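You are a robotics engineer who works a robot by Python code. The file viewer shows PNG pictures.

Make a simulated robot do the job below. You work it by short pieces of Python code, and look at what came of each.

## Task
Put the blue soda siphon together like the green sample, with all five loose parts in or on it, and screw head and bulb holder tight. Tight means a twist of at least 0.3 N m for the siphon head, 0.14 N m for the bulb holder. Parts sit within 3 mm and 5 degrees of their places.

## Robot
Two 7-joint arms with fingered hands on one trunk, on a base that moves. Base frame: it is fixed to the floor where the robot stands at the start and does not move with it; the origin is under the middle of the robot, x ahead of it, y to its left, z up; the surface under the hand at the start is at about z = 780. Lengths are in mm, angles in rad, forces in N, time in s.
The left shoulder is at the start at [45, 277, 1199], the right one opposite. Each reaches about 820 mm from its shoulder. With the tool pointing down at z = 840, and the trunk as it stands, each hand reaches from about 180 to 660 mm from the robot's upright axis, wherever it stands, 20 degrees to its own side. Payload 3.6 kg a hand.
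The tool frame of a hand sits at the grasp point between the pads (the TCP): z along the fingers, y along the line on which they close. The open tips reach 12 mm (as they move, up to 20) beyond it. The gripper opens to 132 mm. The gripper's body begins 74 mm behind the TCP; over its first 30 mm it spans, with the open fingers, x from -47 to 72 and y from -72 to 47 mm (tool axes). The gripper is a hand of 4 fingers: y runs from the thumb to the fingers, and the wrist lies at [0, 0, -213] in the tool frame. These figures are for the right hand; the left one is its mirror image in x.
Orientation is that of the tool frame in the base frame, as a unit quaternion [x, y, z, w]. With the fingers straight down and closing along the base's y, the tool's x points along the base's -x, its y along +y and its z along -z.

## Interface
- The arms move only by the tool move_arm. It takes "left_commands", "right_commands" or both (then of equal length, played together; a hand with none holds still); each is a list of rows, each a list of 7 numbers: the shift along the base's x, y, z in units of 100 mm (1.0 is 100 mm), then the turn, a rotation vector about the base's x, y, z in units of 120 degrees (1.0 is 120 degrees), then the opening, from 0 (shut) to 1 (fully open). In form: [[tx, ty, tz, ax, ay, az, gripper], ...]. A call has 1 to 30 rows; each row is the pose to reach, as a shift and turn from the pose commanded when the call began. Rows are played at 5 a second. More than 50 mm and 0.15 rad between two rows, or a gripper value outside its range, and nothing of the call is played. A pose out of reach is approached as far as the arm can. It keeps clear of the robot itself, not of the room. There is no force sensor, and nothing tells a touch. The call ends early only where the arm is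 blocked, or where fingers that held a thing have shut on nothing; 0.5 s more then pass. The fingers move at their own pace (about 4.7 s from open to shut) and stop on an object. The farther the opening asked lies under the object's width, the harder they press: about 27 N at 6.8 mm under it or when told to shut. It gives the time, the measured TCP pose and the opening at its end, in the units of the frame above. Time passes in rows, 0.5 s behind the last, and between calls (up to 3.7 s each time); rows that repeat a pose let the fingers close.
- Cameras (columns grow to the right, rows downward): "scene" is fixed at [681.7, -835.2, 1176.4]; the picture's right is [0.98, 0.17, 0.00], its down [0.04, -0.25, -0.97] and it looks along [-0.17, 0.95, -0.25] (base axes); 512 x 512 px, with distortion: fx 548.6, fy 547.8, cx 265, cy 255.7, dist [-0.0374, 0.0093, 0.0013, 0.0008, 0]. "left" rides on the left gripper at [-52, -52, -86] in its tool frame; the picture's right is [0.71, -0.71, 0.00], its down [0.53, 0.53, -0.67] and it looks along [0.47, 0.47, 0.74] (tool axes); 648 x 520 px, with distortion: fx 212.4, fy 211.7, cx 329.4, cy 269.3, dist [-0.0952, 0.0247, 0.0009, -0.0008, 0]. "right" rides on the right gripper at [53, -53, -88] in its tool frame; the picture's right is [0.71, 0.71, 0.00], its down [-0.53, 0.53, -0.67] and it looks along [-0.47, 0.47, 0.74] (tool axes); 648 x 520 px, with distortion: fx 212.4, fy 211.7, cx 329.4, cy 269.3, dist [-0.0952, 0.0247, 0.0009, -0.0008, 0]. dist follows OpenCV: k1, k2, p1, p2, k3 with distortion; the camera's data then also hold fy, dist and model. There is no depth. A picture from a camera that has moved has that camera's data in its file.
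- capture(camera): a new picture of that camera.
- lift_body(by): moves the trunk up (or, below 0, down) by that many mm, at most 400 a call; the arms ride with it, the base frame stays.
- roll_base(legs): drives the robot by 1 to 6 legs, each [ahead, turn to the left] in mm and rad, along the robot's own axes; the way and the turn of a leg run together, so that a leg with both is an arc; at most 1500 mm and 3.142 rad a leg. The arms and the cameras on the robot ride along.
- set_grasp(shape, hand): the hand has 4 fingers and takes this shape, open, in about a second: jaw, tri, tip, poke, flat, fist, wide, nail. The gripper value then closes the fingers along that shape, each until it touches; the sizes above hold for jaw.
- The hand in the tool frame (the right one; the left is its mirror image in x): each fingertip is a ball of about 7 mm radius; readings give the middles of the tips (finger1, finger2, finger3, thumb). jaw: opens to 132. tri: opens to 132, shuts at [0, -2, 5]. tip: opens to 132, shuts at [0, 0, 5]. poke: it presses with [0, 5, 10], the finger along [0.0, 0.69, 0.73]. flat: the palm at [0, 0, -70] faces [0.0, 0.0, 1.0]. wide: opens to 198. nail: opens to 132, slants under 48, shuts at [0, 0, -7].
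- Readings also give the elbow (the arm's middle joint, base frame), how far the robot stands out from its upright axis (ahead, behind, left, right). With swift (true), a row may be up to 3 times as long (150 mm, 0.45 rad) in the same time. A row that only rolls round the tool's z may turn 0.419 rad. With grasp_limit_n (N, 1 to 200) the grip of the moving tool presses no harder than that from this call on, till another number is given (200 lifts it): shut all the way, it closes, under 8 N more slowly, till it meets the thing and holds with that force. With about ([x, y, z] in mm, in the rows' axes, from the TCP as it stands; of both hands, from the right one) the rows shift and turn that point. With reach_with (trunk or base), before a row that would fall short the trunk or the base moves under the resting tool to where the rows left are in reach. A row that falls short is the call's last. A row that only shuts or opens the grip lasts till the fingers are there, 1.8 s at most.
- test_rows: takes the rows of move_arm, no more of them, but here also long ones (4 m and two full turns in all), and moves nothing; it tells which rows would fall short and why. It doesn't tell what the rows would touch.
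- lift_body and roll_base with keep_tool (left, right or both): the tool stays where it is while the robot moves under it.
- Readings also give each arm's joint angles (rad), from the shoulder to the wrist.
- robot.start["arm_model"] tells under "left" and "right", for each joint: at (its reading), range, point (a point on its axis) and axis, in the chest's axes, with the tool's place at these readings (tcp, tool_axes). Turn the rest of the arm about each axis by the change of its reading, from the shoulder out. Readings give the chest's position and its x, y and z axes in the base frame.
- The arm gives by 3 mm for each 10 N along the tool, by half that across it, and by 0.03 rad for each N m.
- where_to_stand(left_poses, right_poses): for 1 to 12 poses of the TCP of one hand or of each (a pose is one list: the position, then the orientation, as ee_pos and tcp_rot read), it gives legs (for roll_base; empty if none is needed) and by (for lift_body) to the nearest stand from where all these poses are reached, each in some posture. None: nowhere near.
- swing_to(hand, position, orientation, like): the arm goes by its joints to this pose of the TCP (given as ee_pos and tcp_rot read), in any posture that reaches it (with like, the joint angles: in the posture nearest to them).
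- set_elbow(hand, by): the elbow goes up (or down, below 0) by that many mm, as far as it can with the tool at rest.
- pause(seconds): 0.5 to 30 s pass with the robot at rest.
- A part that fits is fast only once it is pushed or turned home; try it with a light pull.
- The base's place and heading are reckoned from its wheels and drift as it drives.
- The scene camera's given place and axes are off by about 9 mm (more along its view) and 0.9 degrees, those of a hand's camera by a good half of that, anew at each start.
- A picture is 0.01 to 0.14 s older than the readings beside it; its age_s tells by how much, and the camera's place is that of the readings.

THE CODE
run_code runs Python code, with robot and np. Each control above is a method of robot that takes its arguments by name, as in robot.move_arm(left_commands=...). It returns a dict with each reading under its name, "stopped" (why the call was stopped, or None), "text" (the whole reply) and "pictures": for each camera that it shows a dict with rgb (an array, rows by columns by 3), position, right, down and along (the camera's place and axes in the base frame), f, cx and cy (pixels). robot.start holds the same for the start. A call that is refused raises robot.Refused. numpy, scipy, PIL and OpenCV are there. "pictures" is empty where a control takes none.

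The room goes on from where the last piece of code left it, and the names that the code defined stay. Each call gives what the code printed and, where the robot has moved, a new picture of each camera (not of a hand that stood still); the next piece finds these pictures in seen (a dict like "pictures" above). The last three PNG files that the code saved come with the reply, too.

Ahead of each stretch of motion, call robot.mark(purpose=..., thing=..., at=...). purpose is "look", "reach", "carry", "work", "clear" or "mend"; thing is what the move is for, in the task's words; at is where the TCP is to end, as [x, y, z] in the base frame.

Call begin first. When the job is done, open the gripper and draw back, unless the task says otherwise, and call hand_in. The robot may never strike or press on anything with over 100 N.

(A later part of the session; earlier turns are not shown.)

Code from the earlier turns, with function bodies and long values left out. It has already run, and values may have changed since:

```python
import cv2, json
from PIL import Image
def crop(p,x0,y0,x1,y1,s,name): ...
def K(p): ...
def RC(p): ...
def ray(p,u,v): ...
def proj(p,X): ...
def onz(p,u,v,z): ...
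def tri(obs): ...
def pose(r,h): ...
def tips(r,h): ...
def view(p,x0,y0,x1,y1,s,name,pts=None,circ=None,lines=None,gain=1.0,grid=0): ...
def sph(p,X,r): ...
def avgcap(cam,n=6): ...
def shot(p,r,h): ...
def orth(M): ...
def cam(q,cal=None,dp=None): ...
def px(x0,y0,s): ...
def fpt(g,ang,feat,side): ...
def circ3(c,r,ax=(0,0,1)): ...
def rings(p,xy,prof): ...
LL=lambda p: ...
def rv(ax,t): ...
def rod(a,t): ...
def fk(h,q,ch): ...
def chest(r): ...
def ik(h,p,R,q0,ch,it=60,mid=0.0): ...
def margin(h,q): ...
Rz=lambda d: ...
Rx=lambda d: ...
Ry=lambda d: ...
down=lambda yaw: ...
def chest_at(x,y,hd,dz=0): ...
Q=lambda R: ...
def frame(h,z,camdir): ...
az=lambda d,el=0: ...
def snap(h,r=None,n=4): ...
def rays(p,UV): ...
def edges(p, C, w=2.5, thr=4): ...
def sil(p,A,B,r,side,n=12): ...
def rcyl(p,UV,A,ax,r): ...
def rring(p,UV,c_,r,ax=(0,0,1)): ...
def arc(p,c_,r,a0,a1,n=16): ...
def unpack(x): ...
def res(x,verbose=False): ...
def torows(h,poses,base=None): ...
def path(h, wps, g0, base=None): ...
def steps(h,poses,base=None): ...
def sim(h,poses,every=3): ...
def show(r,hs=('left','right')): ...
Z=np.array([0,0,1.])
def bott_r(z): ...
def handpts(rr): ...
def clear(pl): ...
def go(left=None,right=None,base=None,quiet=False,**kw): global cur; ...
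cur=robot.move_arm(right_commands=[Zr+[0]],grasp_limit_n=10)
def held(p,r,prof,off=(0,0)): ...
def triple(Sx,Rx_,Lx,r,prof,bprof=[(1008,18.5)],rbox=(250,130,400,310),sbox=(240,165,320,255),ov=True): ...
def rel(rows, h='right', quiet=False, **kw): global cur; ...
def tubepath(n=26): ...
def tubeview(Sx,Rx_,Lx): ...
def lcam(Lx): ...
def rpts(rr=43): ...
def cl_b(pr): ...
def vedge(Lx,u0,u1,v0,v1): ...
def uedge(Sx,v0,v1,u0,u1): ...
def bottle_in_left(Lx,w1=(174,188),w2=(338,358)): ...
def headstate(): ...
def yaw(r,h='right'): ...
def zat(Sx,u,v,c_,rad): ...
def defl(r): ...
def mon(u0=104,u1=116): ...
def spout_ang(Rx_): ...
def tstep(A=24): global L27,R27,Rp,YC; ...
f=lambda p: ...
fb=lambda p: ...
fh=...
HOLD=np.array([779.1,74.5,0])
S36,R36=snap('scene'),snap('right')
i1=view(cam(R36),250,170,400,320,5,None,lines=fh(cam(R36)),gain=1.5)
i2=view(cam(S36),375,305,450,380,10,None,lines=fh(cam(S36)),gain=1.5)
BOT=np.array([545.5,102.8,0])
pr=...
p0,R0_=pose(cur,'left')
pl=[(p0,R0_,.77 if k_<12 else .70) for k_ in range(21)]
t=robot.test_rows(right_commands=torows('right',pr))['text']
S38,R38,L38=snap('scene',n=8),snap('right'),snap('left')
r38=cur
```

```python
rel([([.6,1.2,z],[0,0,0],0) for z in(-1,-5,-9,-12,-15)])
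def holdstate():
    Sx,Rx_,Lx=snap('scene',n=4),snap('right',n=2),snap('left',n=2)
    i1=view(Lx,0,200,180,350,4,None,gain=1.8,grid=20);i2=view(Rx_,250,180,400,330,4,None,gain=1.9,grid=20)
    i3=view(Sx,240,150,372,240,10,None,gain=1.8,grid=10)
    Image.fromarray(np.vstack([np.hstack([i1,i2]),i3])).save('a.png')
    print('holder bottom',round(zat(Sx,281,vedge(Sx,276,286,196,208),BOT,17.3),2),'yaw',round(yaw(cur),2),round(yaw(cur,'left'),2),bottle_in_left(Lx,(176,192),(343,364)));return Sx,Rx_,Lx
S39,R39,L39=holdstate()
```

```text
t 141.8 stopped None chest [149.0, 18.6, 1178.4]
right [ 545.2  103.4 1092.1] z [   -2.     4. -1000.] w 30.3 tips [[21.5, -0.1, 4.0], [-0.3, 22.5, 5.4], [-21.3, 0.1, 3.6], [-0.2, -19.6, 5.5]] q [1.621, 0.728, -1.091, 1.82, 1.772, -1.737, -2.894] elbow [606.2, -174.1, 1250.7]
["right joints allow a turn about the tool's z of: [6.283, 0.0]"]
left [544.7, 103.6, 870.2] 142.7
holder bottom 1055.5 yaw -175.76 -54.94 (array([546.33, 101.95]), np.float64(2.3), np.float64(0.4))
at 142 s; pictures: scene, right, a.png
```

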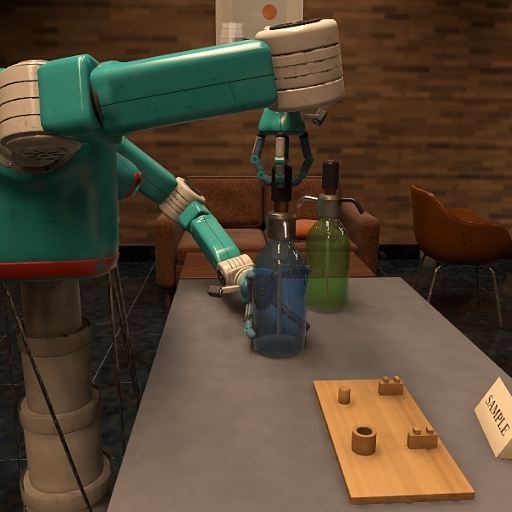

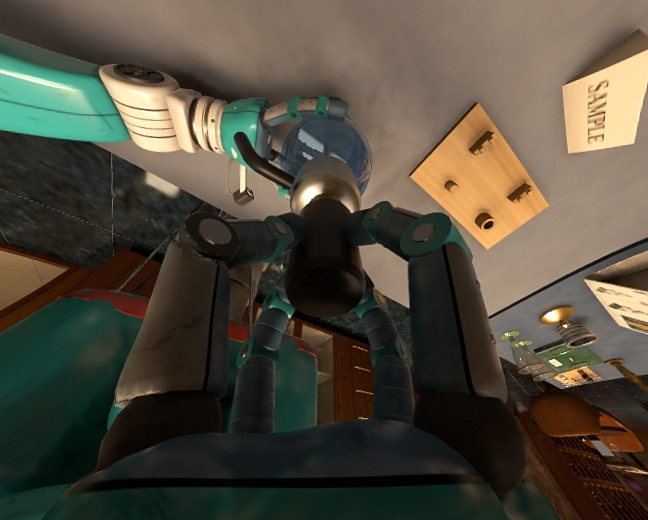

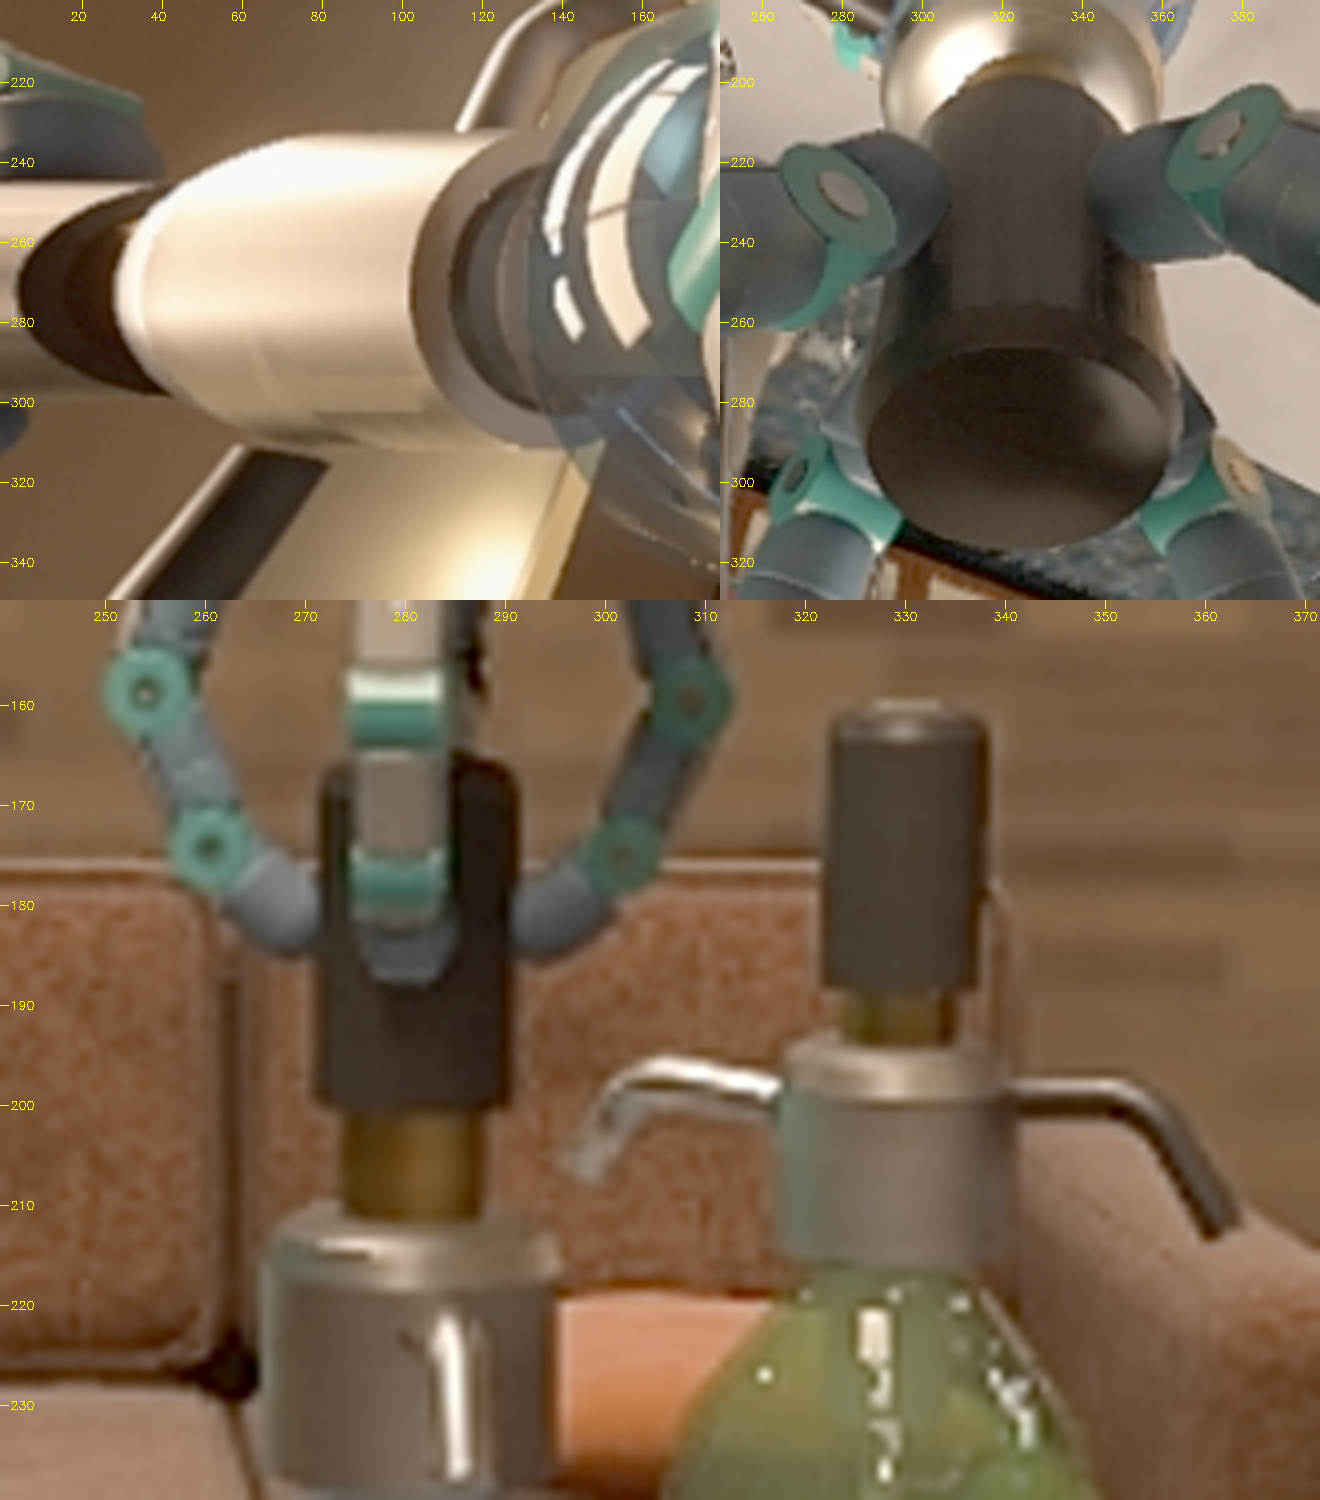

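```python
rel([([0,0,z],[0,0,0],0) for z in(-2,-4)])
S40,R40,L40=holdstate()
```

```text
t 142.7 stopped None chest [148.7, 18.5, 1178.5]
right [ 545.8  104.6 1089.8] z [   -0.     4. -1000.] w 30.4 tips [[21.5, -0.1, 4.0], [-0.3, 22.1, 4.5], [-21.3, 0.1, 3.6], [-0.2, -19.6, 5.5]] q [1.618, 0.726, -1.093, 1.822, 1.766, -1.733, -2.894] elbow [607.9, -171.6, 1252.8]
["right joints allow a turn about the tool's z of: [6.283, 0.0]"]
left [544.7, 103.7, 870.2] 141.9
holder bottom 1054.3 yaw -175.64 -54.94 (array([546.72, 101.74]), np.float64(2.8), np.float64(0.5))
at 143 s; pictures: scene, a.png
```

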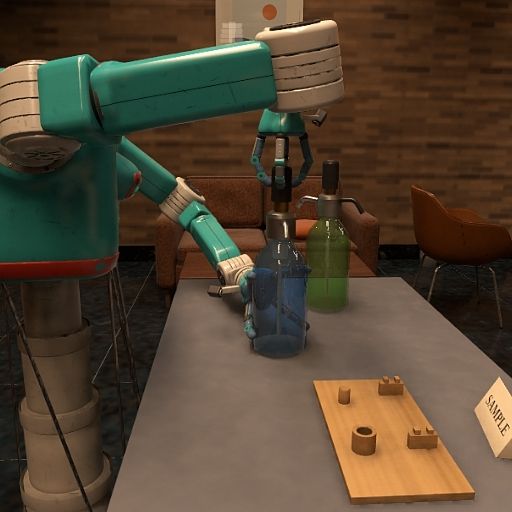

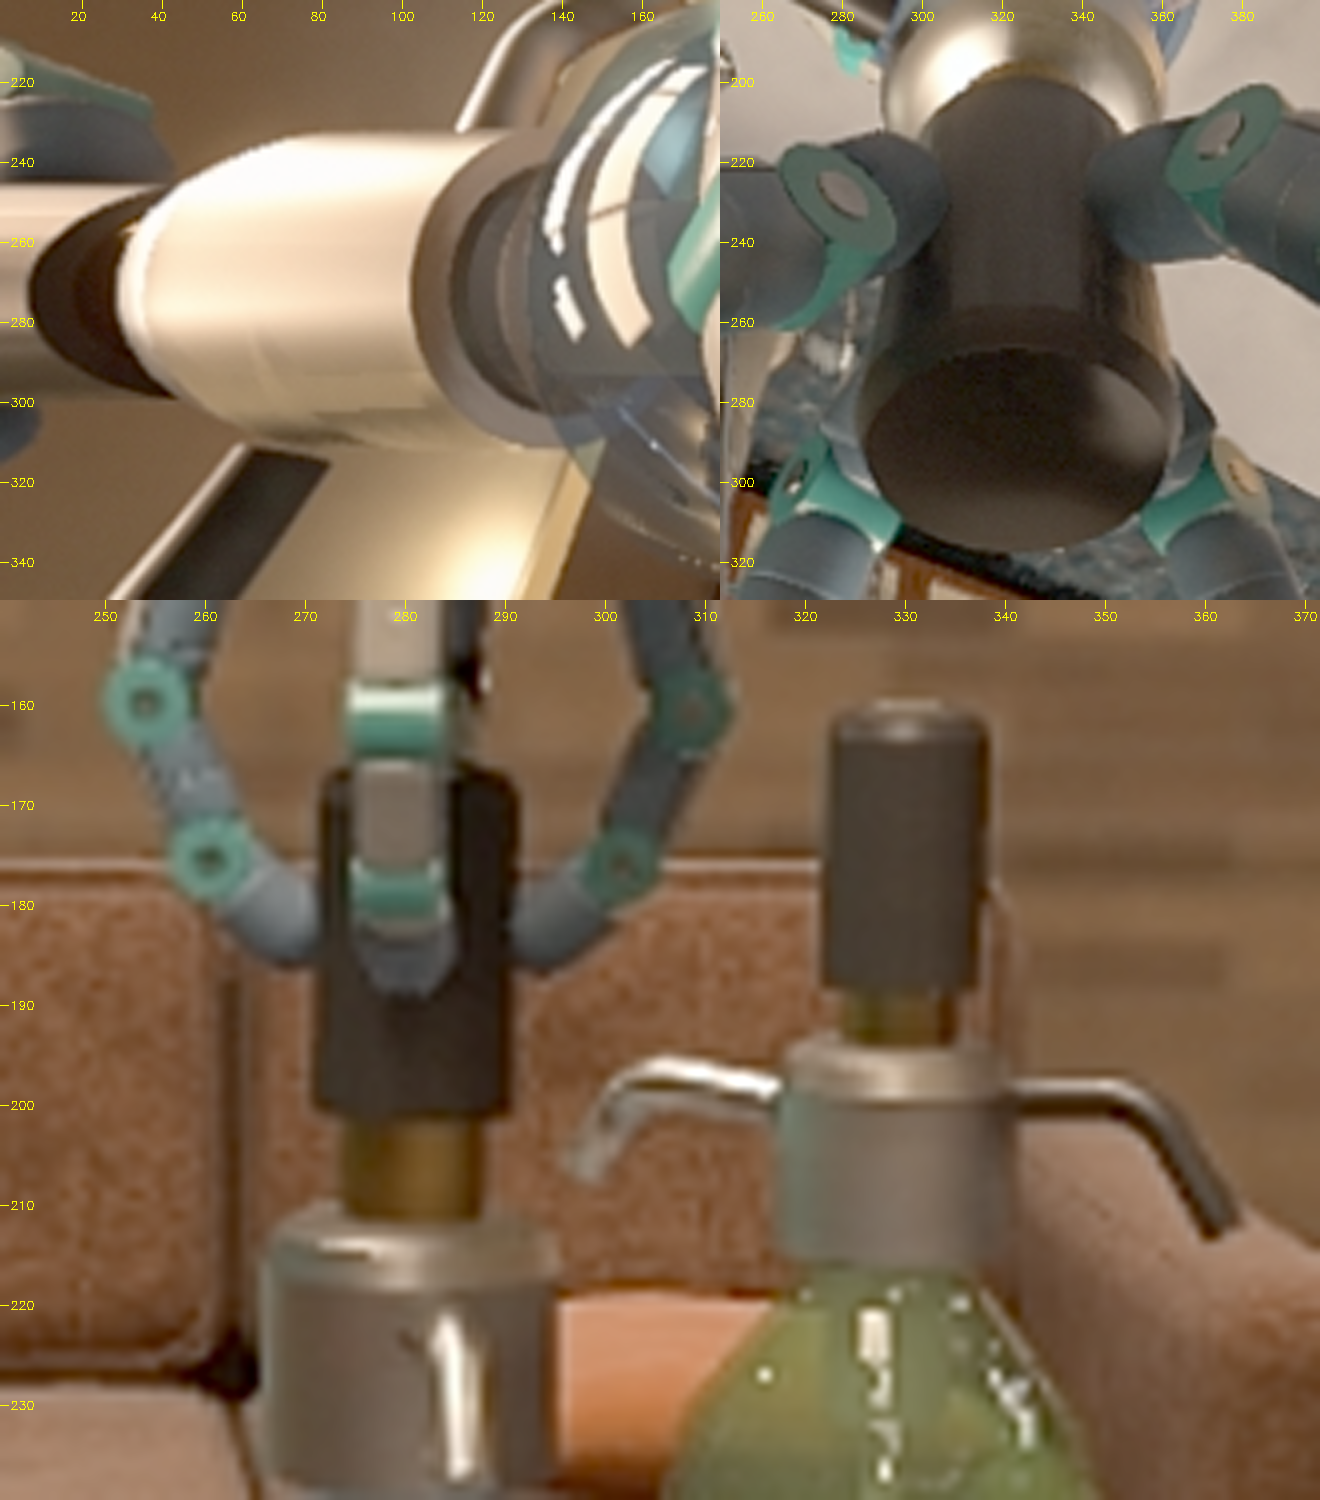

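```python
robot.mark(purpose='work',thing='bulb holder',at=[546,103,1084])
hu=lambda Lx:(uedge(Lx,268,276,3.5,24),uedge(Lx,268,276,26,33))
print(hu(L40))
rel([([0,-.3,-.6-1.6*a_/330],[0,0,-a_],0) for a_ in [7]+list(np.linspace(22,322,17))+[330]],about=[-.2,-.9,0])
YC=184.3-330
S41,R41,L41=holdstate();print(hu(L41))
```

```text
(np.float64(6.3), np.float64(29.25))
t 147.0 stopped None chest [149.0, 18.2, 1178.4]
right [ 546.4  102.8 1088.4] z [    0.     6. -1000.] w 30.4 tips [[21.5, -0.1, 4.0], [-0.3, 22.1, 4.5], [-21.3, 0.1, 3.6], [-0.2, -19.6, 5.5]] q [2.042, 0.81, -1.651, 1.833, 2.061, -1.312, 2.721] elbow [570.2, -182.3, 1362.5]
["right joints allow a turn about the tool's z of: [0.873, -5.76]"]
left [545.9, 103.4, 870.9] 142.2
holder bottom 1052.25 yaw -145.7 -55.13 (array([547.91, 101.44]), np.float64(2.8), np.float64(0.5))
(np.float64(9.9), np.float64(29.2))
at 147 s; pictures: scene, right, a.png
```

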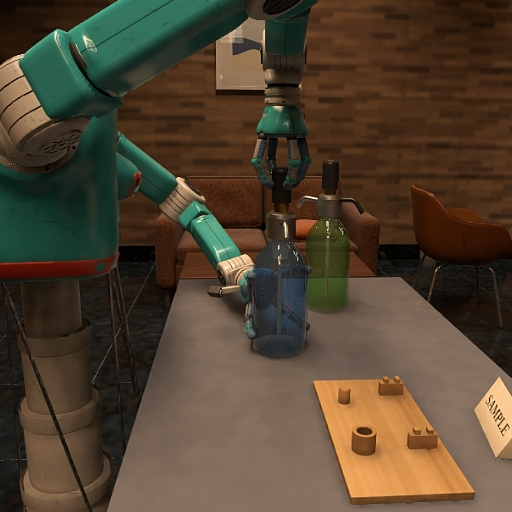

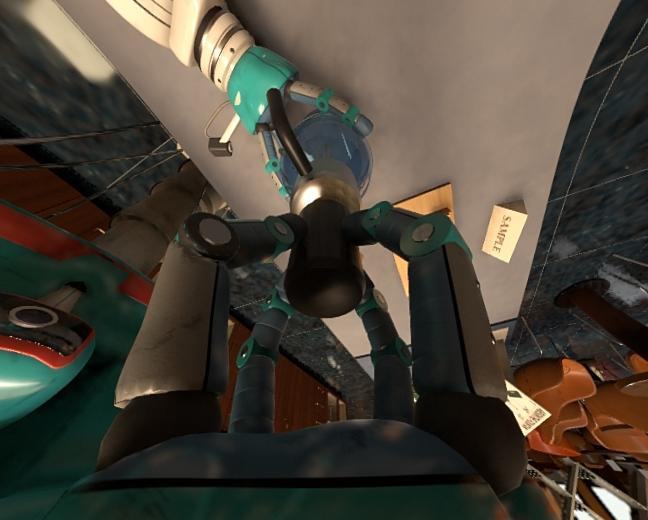

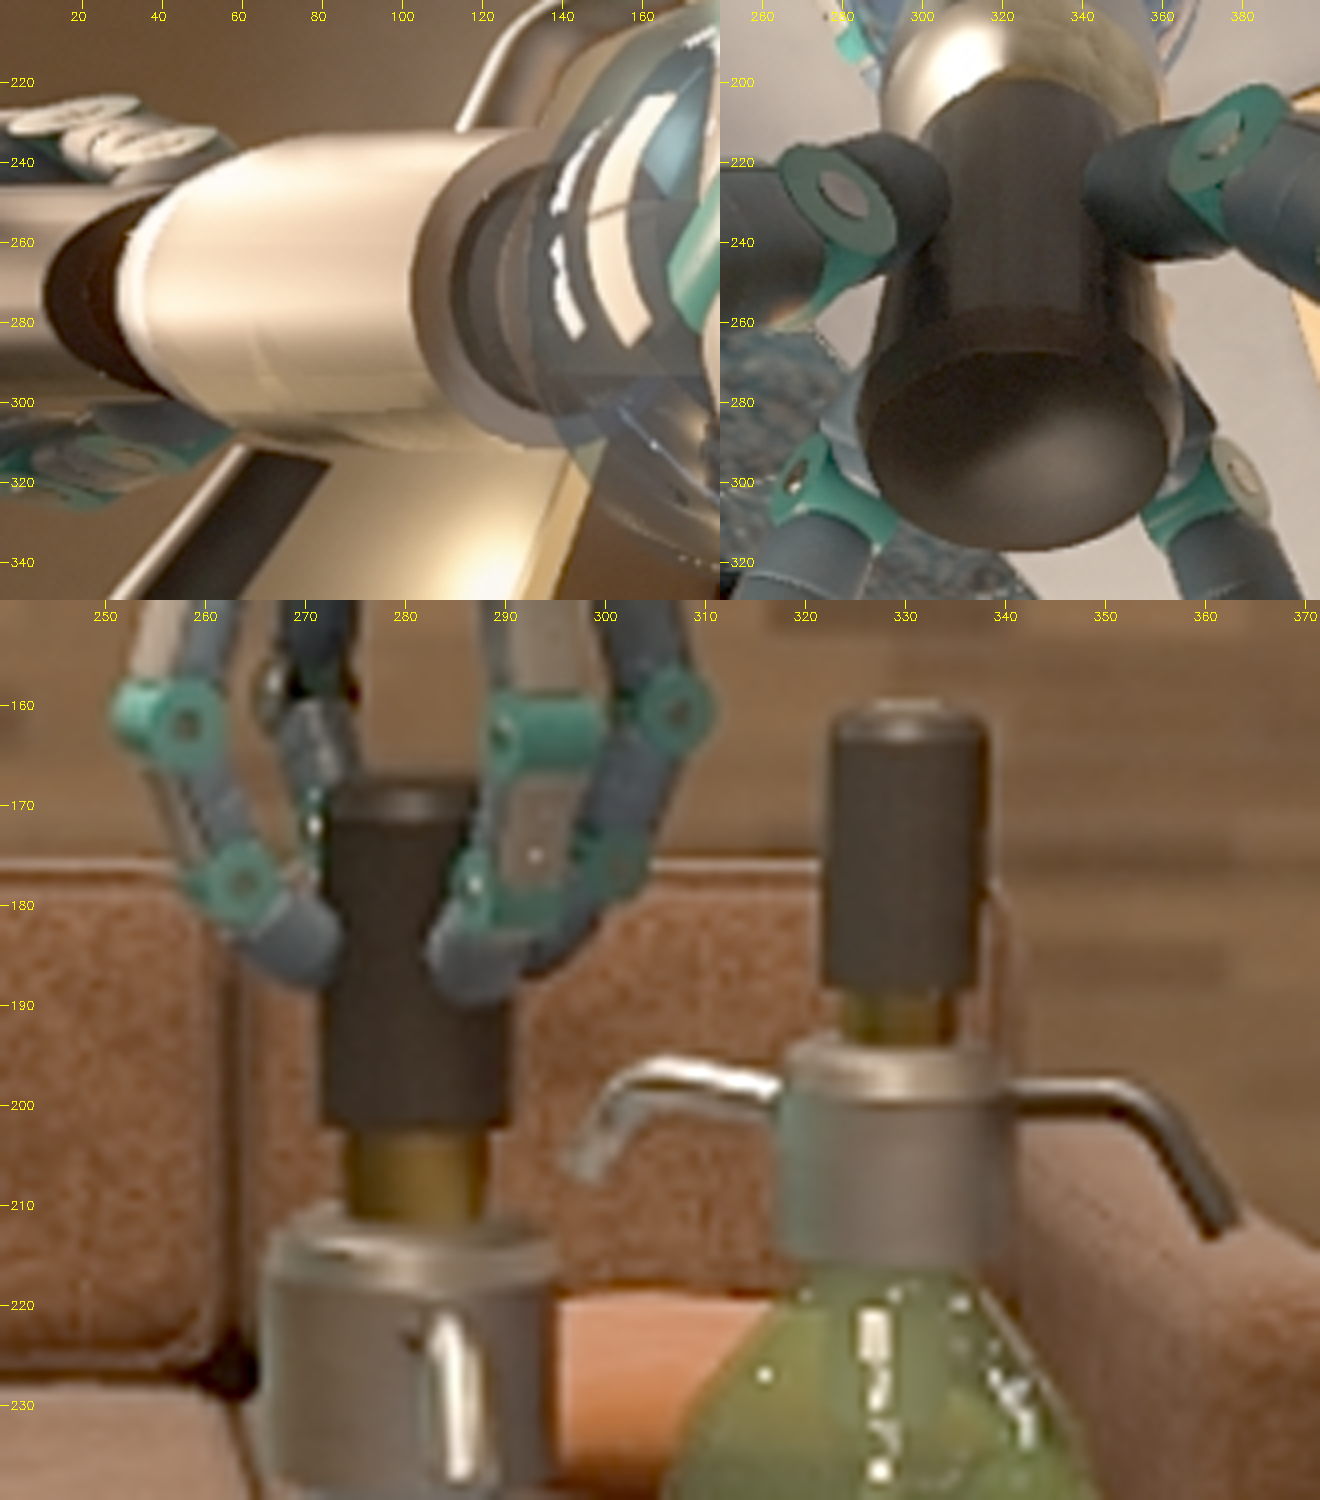

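```python
def unwind(A=330,dz=1.5,dxy=(0,0)):
    global YC
    rel([([dxy[0],dxy[1],dz],[0,0,0],.33)]+[([dxy[0],dxy[1],dz],[0,0,a_],.33) for a_ in [10]+list(np.linspace(30,A-8,14))+[A]],quiet=True);YC+=A
    print('unwound',cur['stopped'],cur['right_ee_pos'],round(yaw(cur),2),cur['right_width'],cur['right_joint angles'])
rel([([0,0,0],[0,0,0],.33)],quiet=True)
unwind(dxy=(0,-.5))
S42,R42,L42=holdstate();print(hu(L42))
view(cam(R42),250,170,400,330,5,'b.png',lines=held(cam(R42),cur,[(36,17.3),(-19,17.3)]),gain=1.8)
```

```text
unwound None [545.4, 102.3, 1087.6] -175.76 44.3 [1.602, 0.721, -1.079, 1.827, 1.754, -1.751, -2.887]
holder bottom 1051.91 yaw -175.76 -55.13 (array([547.83, 101.5 ]), np.float64(2.7), np.float64(0.4))
(np.float64(9.95), np.float64(29.3))
at 152 s; pictures: scene, right, a.png, b.png
```

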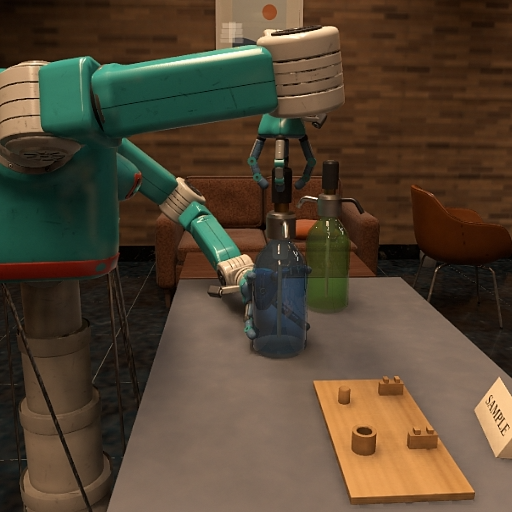

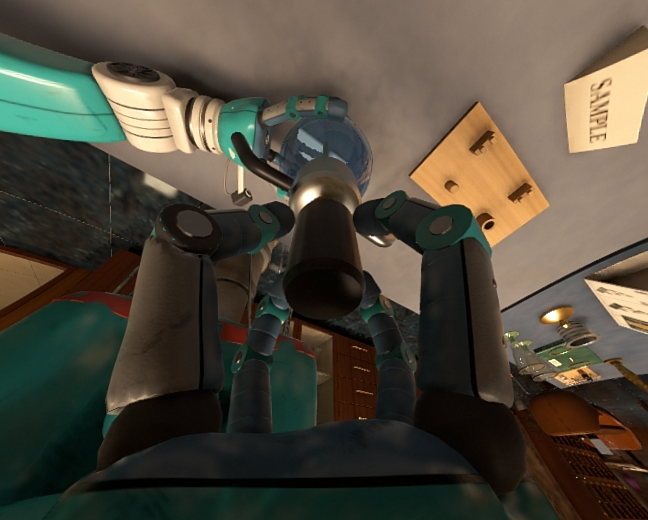

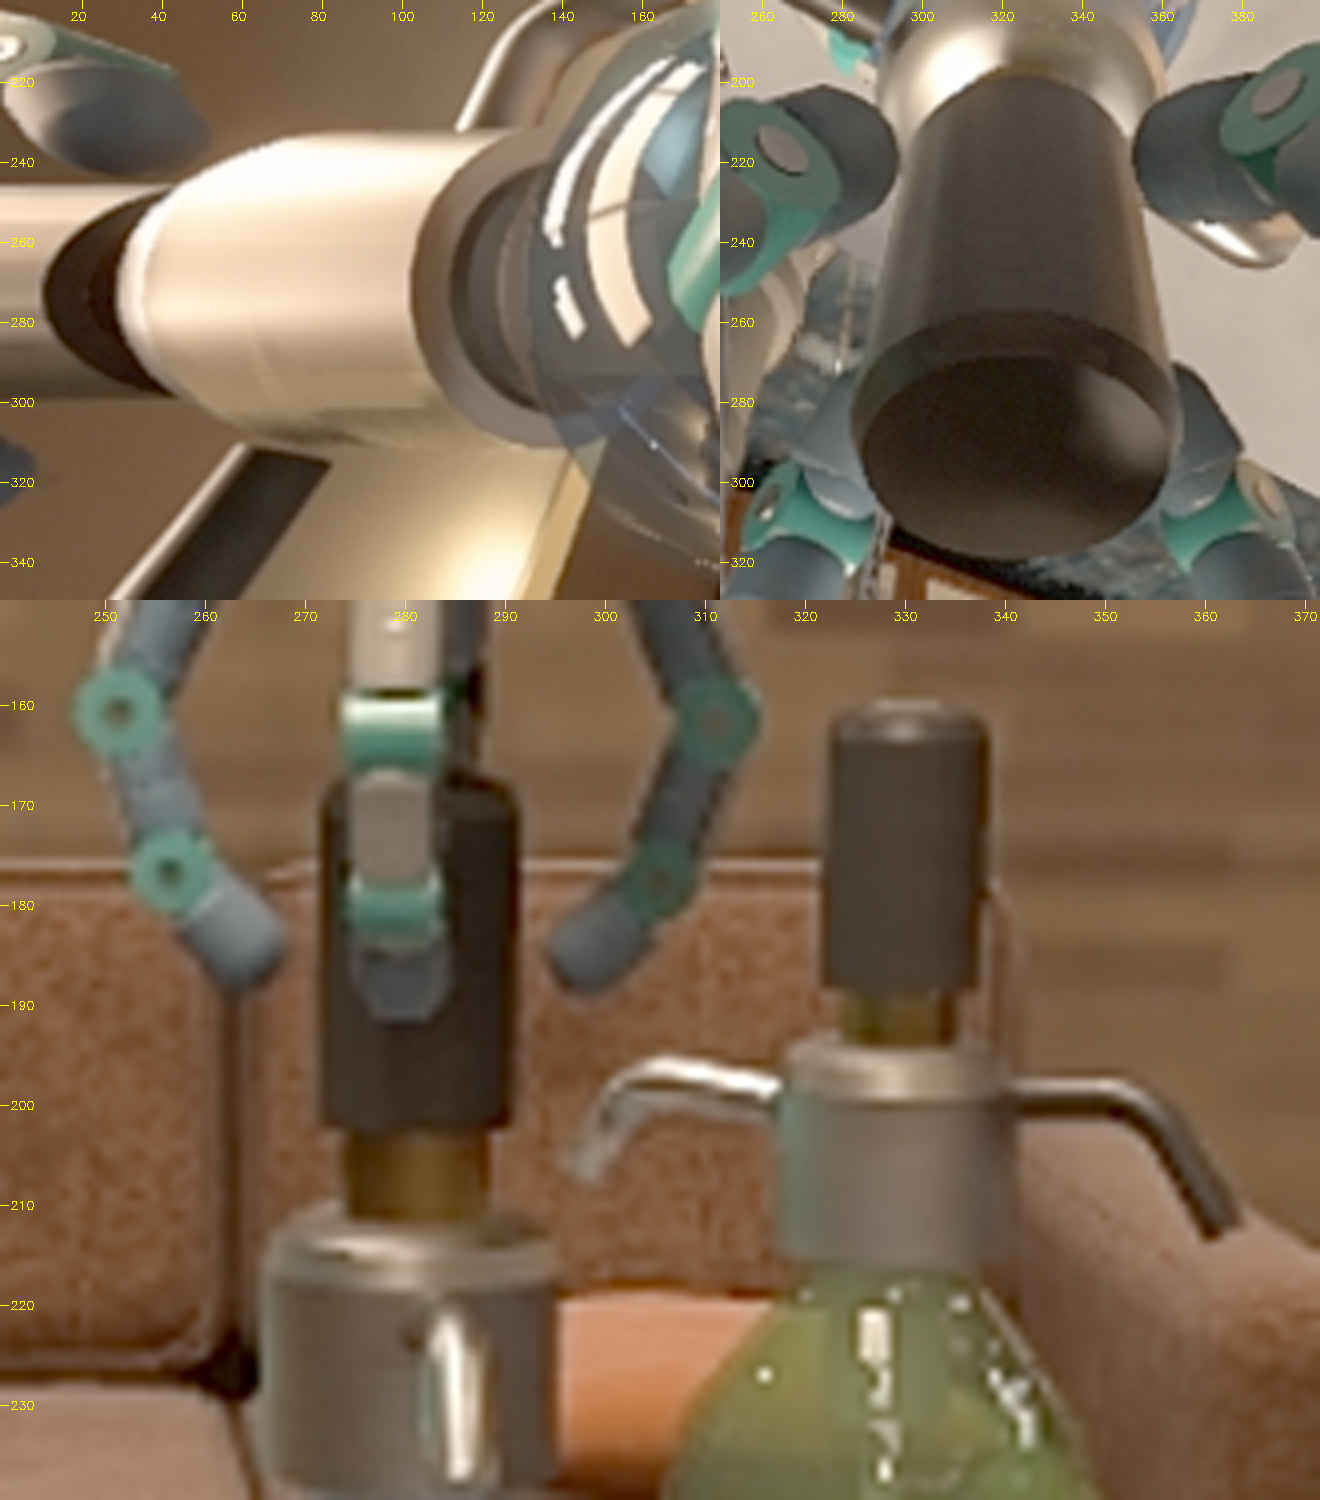

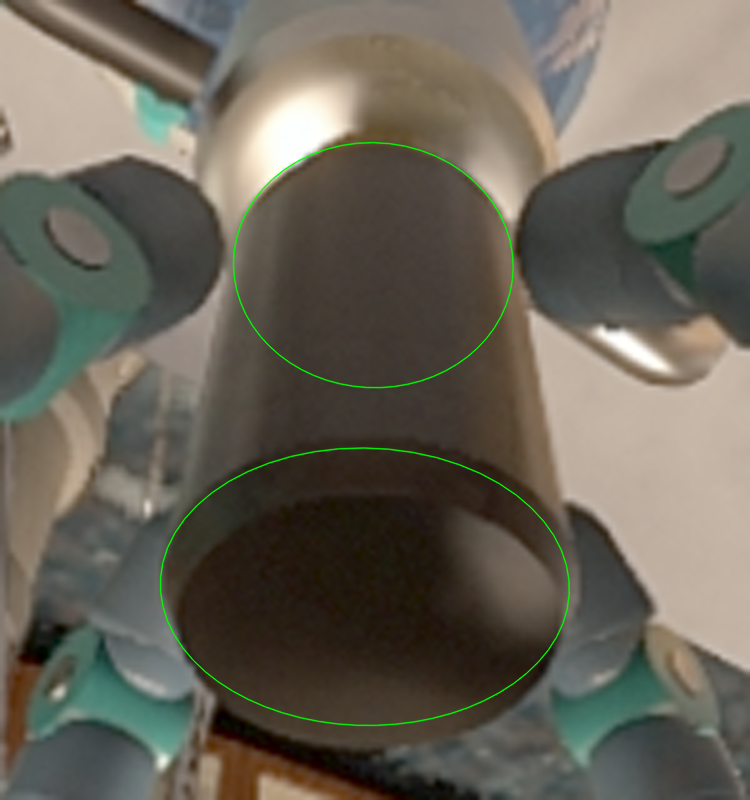

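```python
rel([([0,0,0],[0,0,0],0)]+[([0,0,-2.5*a_/330],[0,0,-a_],0) for a_ in [8]+list(np.linspace(26,322,16))+[330]],grasp_limit_n=15);YC-=330
S43,R43,L43=holdstate();print(hu(L43),YC)
```

```text
t 157.5 stopped None chest [148.6, 16.6, 1177.6]
right [ 544.6  103.2 1084.9] z [   -6.     5. -1000.] w 30.6 tips [[21.3, 0.1, 4.4], [-0.5, 20.3, 5.1], [-21.5, -0.1, 3.7], [0.9, -20.1, 5.2]] q [2.026, 0.81, -1.642, 1.836, 2.053, -1.316, 2.728] elbow [573.5, -181.3, 1357.7]
["right joints allow a turn about the tool's z of: [0.873, -5.76]"]
left [545.9, 103.5, 870.8] 142.2
holder bottom 1049.95 yaw -145.81 -55.05 (array([547.86, 101.5 ]), np.float64(2.8), np.float64(0.5))
(np.float64(14.3), np.float64(29.25)) -145.7
at 157 s; pictures: scene, right, a.png
```

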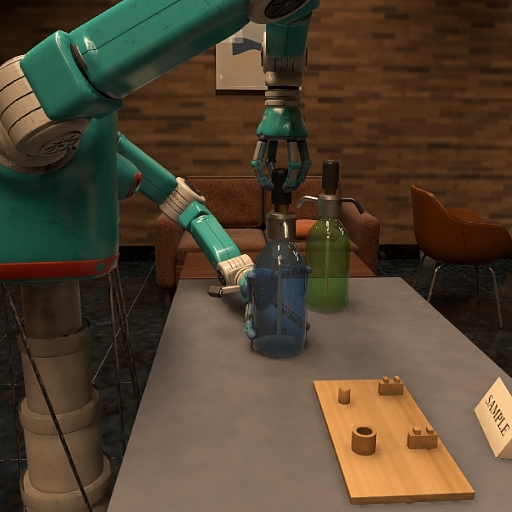

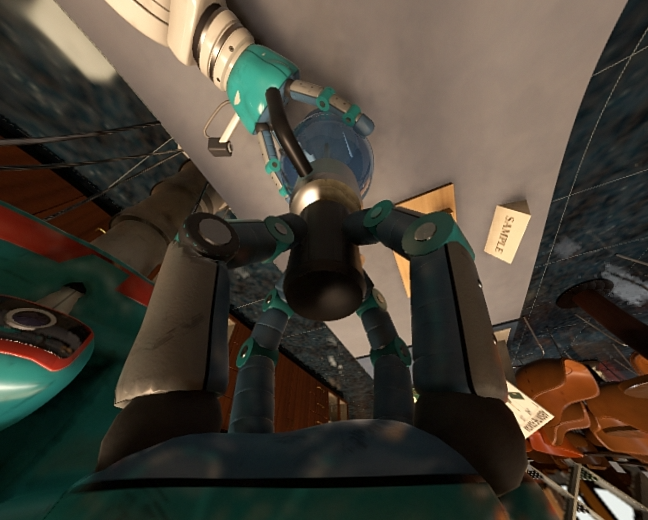

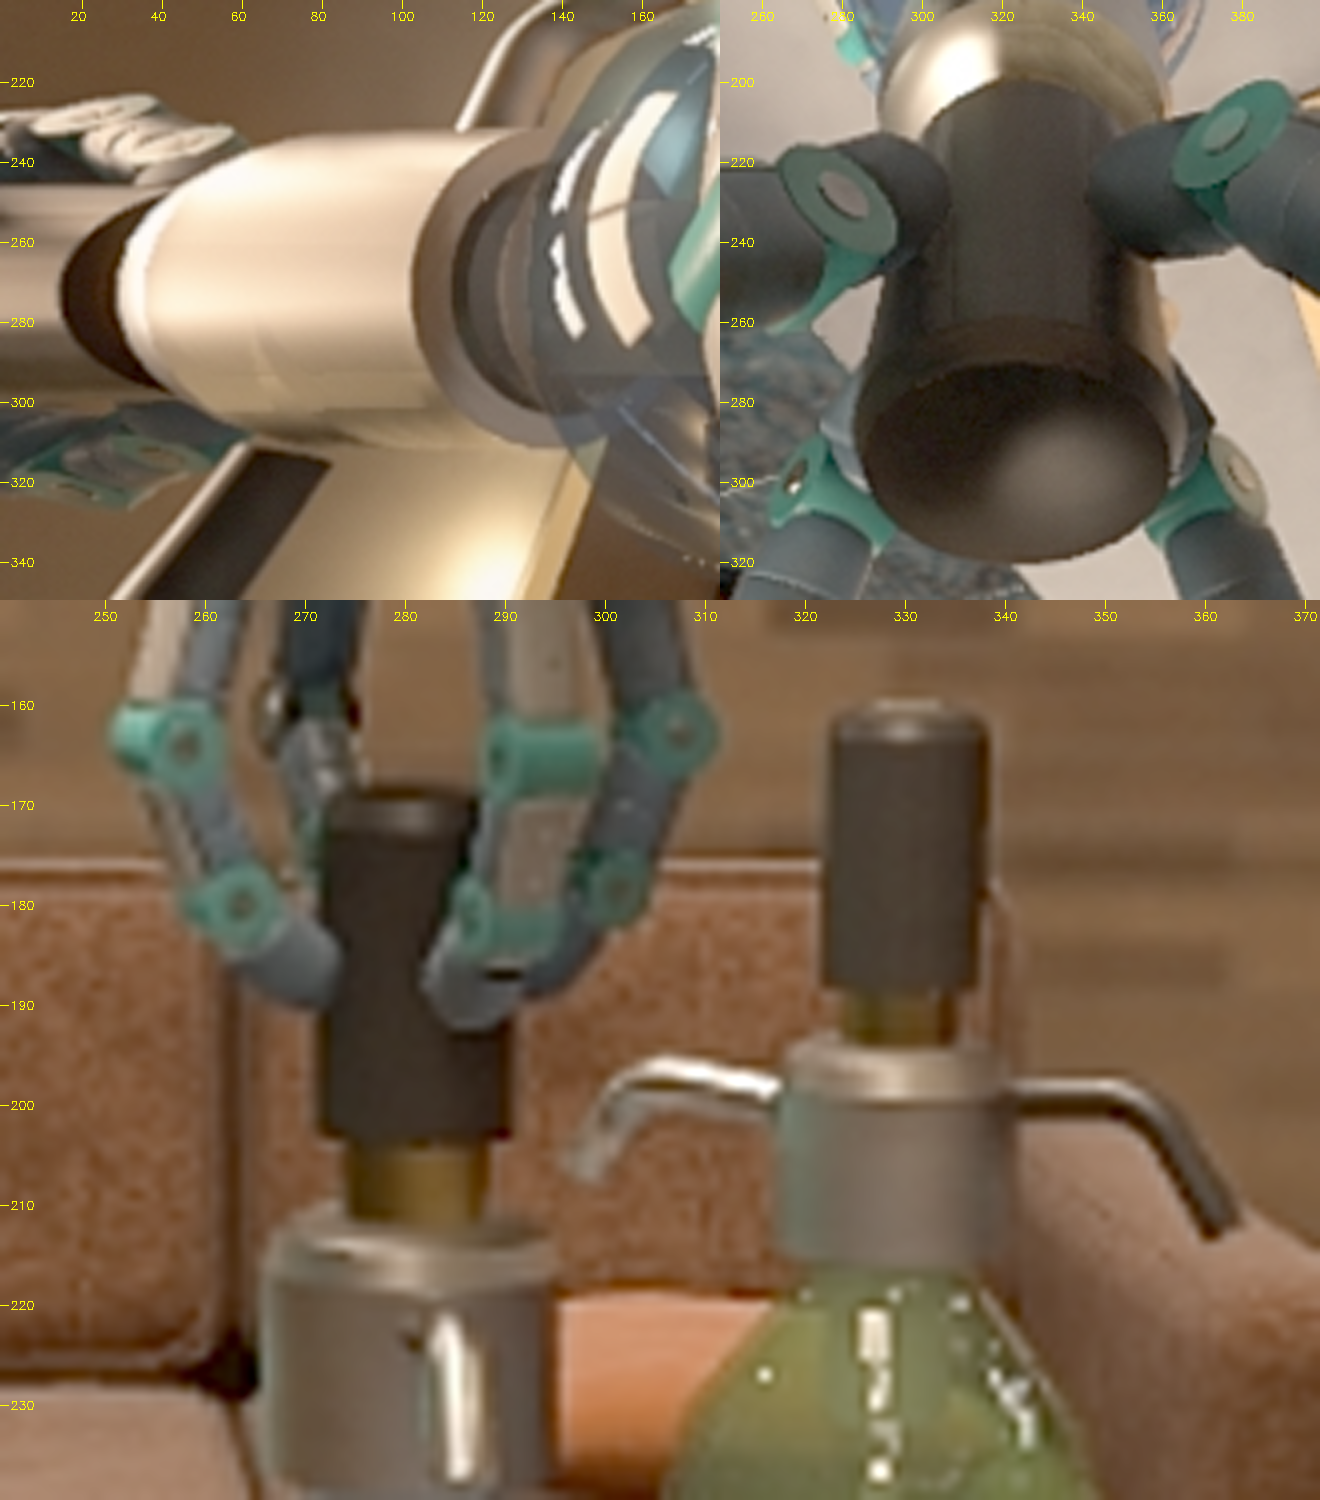

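```python
def lshift(A,B):
    g_=lambda x:np.asarray(x['rgb'],np.float32)[10:170,225:355].mean(2)
    w=np.eye(2,3,dtype=np.float32);_,w=cv2.findTransformECC(g_(A),g_(B),w,cv2.MOTION_TRANSLATION,(3,100,1e-6),None,1);return w[:,2]
rel([([0,0,0],[0,0,0],.33)],quiet=True);unwind(dz=.5)
Lref=snap('left',n=3)
def hcheck():
    Lx=snap('left',n=3);e_=(yaw(cur)-YC+180)%360-180;s_=lshift(Lref,Lx)
    print('err',round(e_,2),'left',round(yaw(cur,'left'),2),s_,hu(Lx),cur['right_ee_pos'],cur['right_joint angles'][6],cur['stopped']);return e_,s_
rel([([0,0,0],[0,0,0],0)]+[([0,0,-2.5*a_/360],[0,0,-a_],0) for a_ in [8]+list(np.linspace(26,172,8))+[180]],quiet=True,grasp_limit_n=15);YC-=180
e_,s_=hcheck()
for i in range(4):
    if e_>.55 or abs(s_[1])>1.2 or cur['stopped']: break
    rel([([0,0,-2.5*a_/360],[0,0,-a_],0) for a_ in(12,27,38)],quiet=True);YC-=38
    e_,s_=hcheck()
S44,R44,L44=holdstate()
```

```text
unwound None [545.0, 103.2, 1085.4] -175.53 44.1 [1.597, 0.721, -1.082, 1.831, 1.749, -1.744, -2.889]
err 0.06 left -55.05 [0.01 0.38] (np.float64(15.95), np.float64(29.25)) [545.9, 102.1, 1083.9] 0.206 None
err -0.13 left -55.14 [0.42 0.08] (np.float64(16.55), np.float64(29.2)) [545.5, 102.6, 1083.7] 0.855 None
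err -0.16 left -55.13 [0.11 0.35] (np.float64(17.1), np.float64(29.3)) [545.4, 102.1, 1083.4] 1.497 None
err -0.09 left -55.05 [-0.02  0.28] (np.float64(18.15), np.float64(29.7)) [545.4, 102.1, 1083.1] 2.131 None
err -0.25 left -55.03 [0.12 0.08] (np.float64(18.65), np.float64(29.55)) [545.3, 102.5, 1082.8] 2.772 None
holder bottom 1048.15 yaw -147.95 -55.03 (array([547.16, 100.4 ]), np.float64(2.8), np.float64(0.5))
at 171 s; pictures: scene, a.png
```

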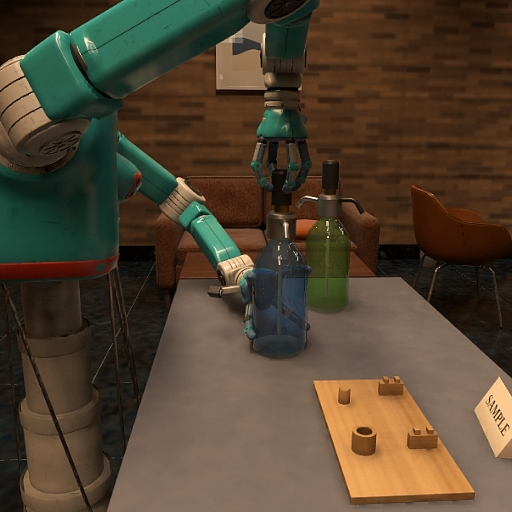

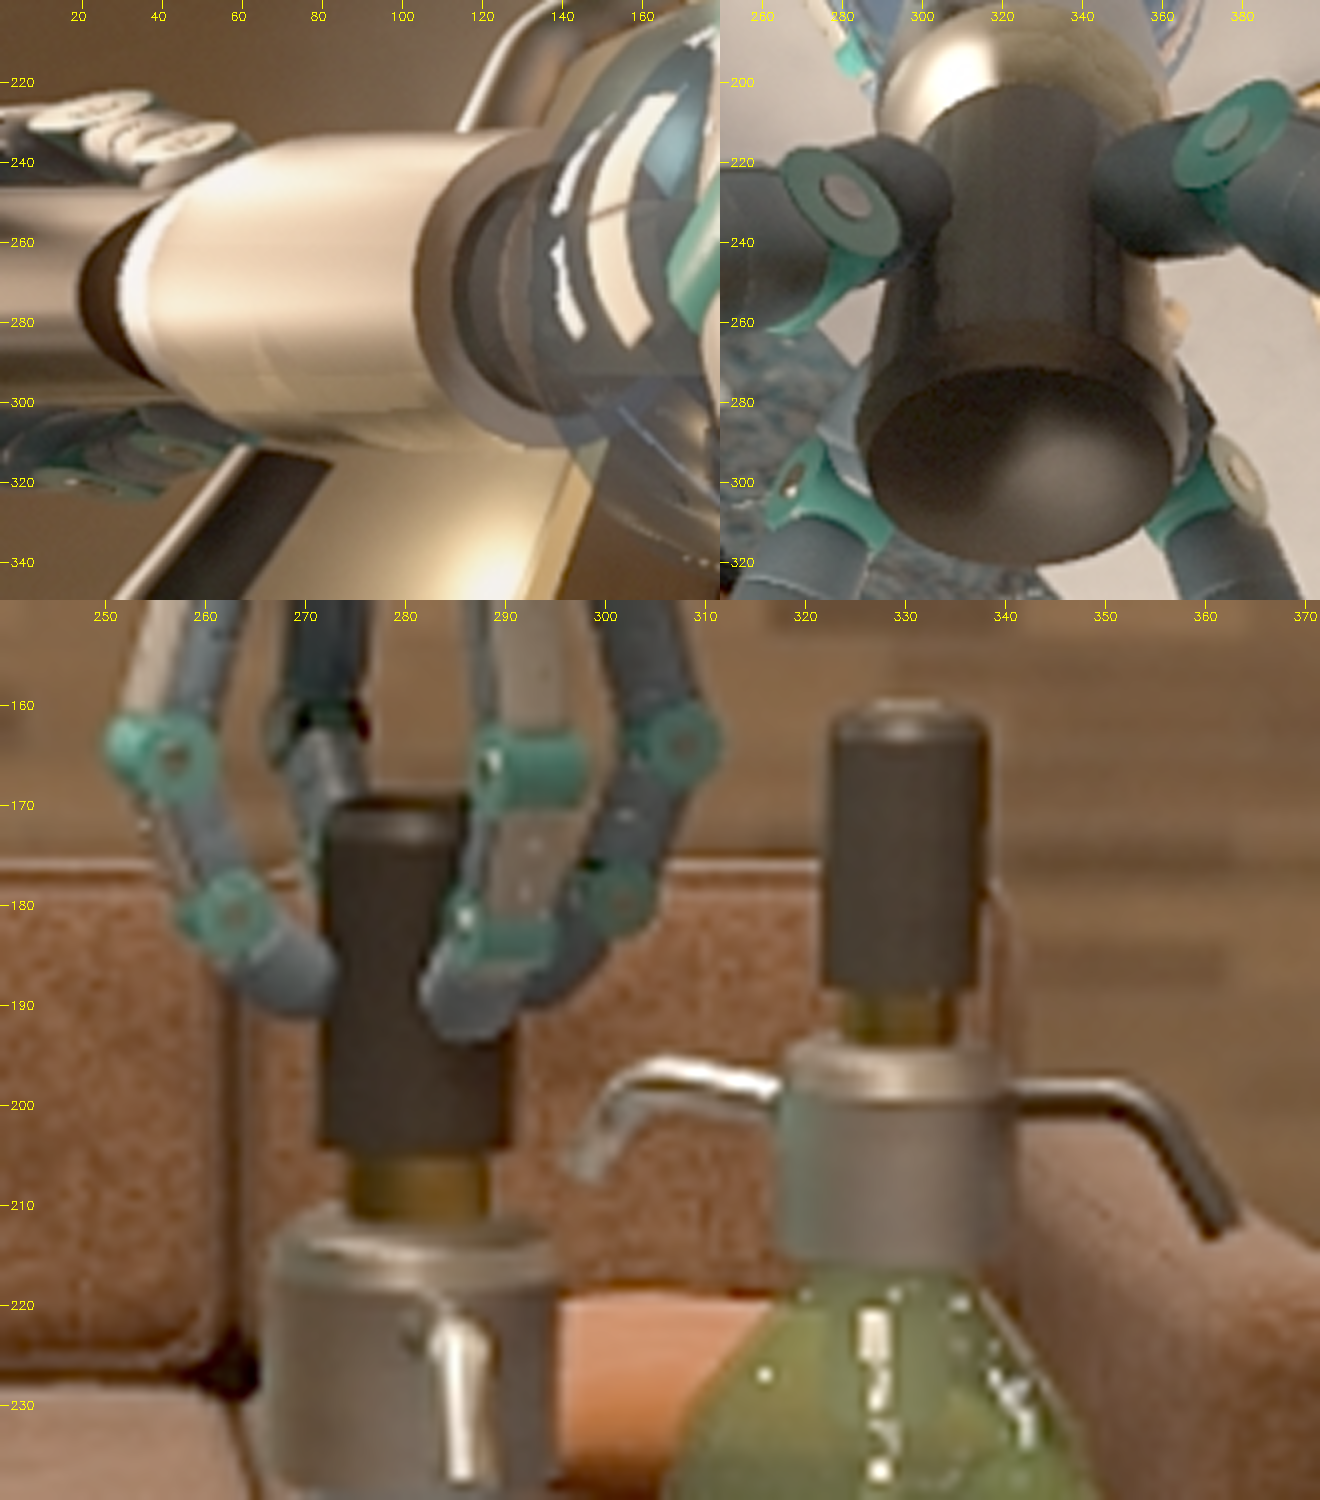

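```python
rel([([0,0,0],[0,0,0],.33)]+[([0,0,0],[0,0,a_],.33) for a_ in [10]+list(np.linspace(30,272,12))+[280]],quiet=True);YC+=280
Lref=snap('left',n=3);hcheck()
rel([([0,0,0],[0,0,0],0)]+[([0,0,-2.5*a_/360],[0,0,-a_],0) for a_ in(10,25,40,50)],quiet=True,grasp_limit_n=15);YC-=50
e_,s_=hcheck()
for i in range(6):
    if e_>.5 or abs(s_[1])>1.2 or cur['stopped']: break
    rel([([0,0,-2.5*a_/360],[0,0,-a_],0) for a_ in(12,26,36)],quiet=True);YC-=36
    e_,s_=hcheck()
S45,R45,L45=holdstate()
```

```text
err 0.42 left -55.03 [ 0. -0.] (np.float64(19.55), np.float64(30.4)) [545.6, 101.4, 1083.2] -1.993 None
err -0.41 left -55.03 [ 0.01 -0.14] (np.float64(20.55), np.float64(31.2)) [546.8, 102.6, 1081.2] -1.124 None
err 0.11 left -55.22 [0.42 1.53] (np.float64(20.9), np.float64(30.65)) [546.8, 102.3, 1080.9] -0.515 None
holder bottom 1047.89 yaw 46.41 -55.22 (array([546.72, 100.18]), np.float64(3.3), np.float64(0.3))
at 178 s; pictures: scene, right, a.png
```

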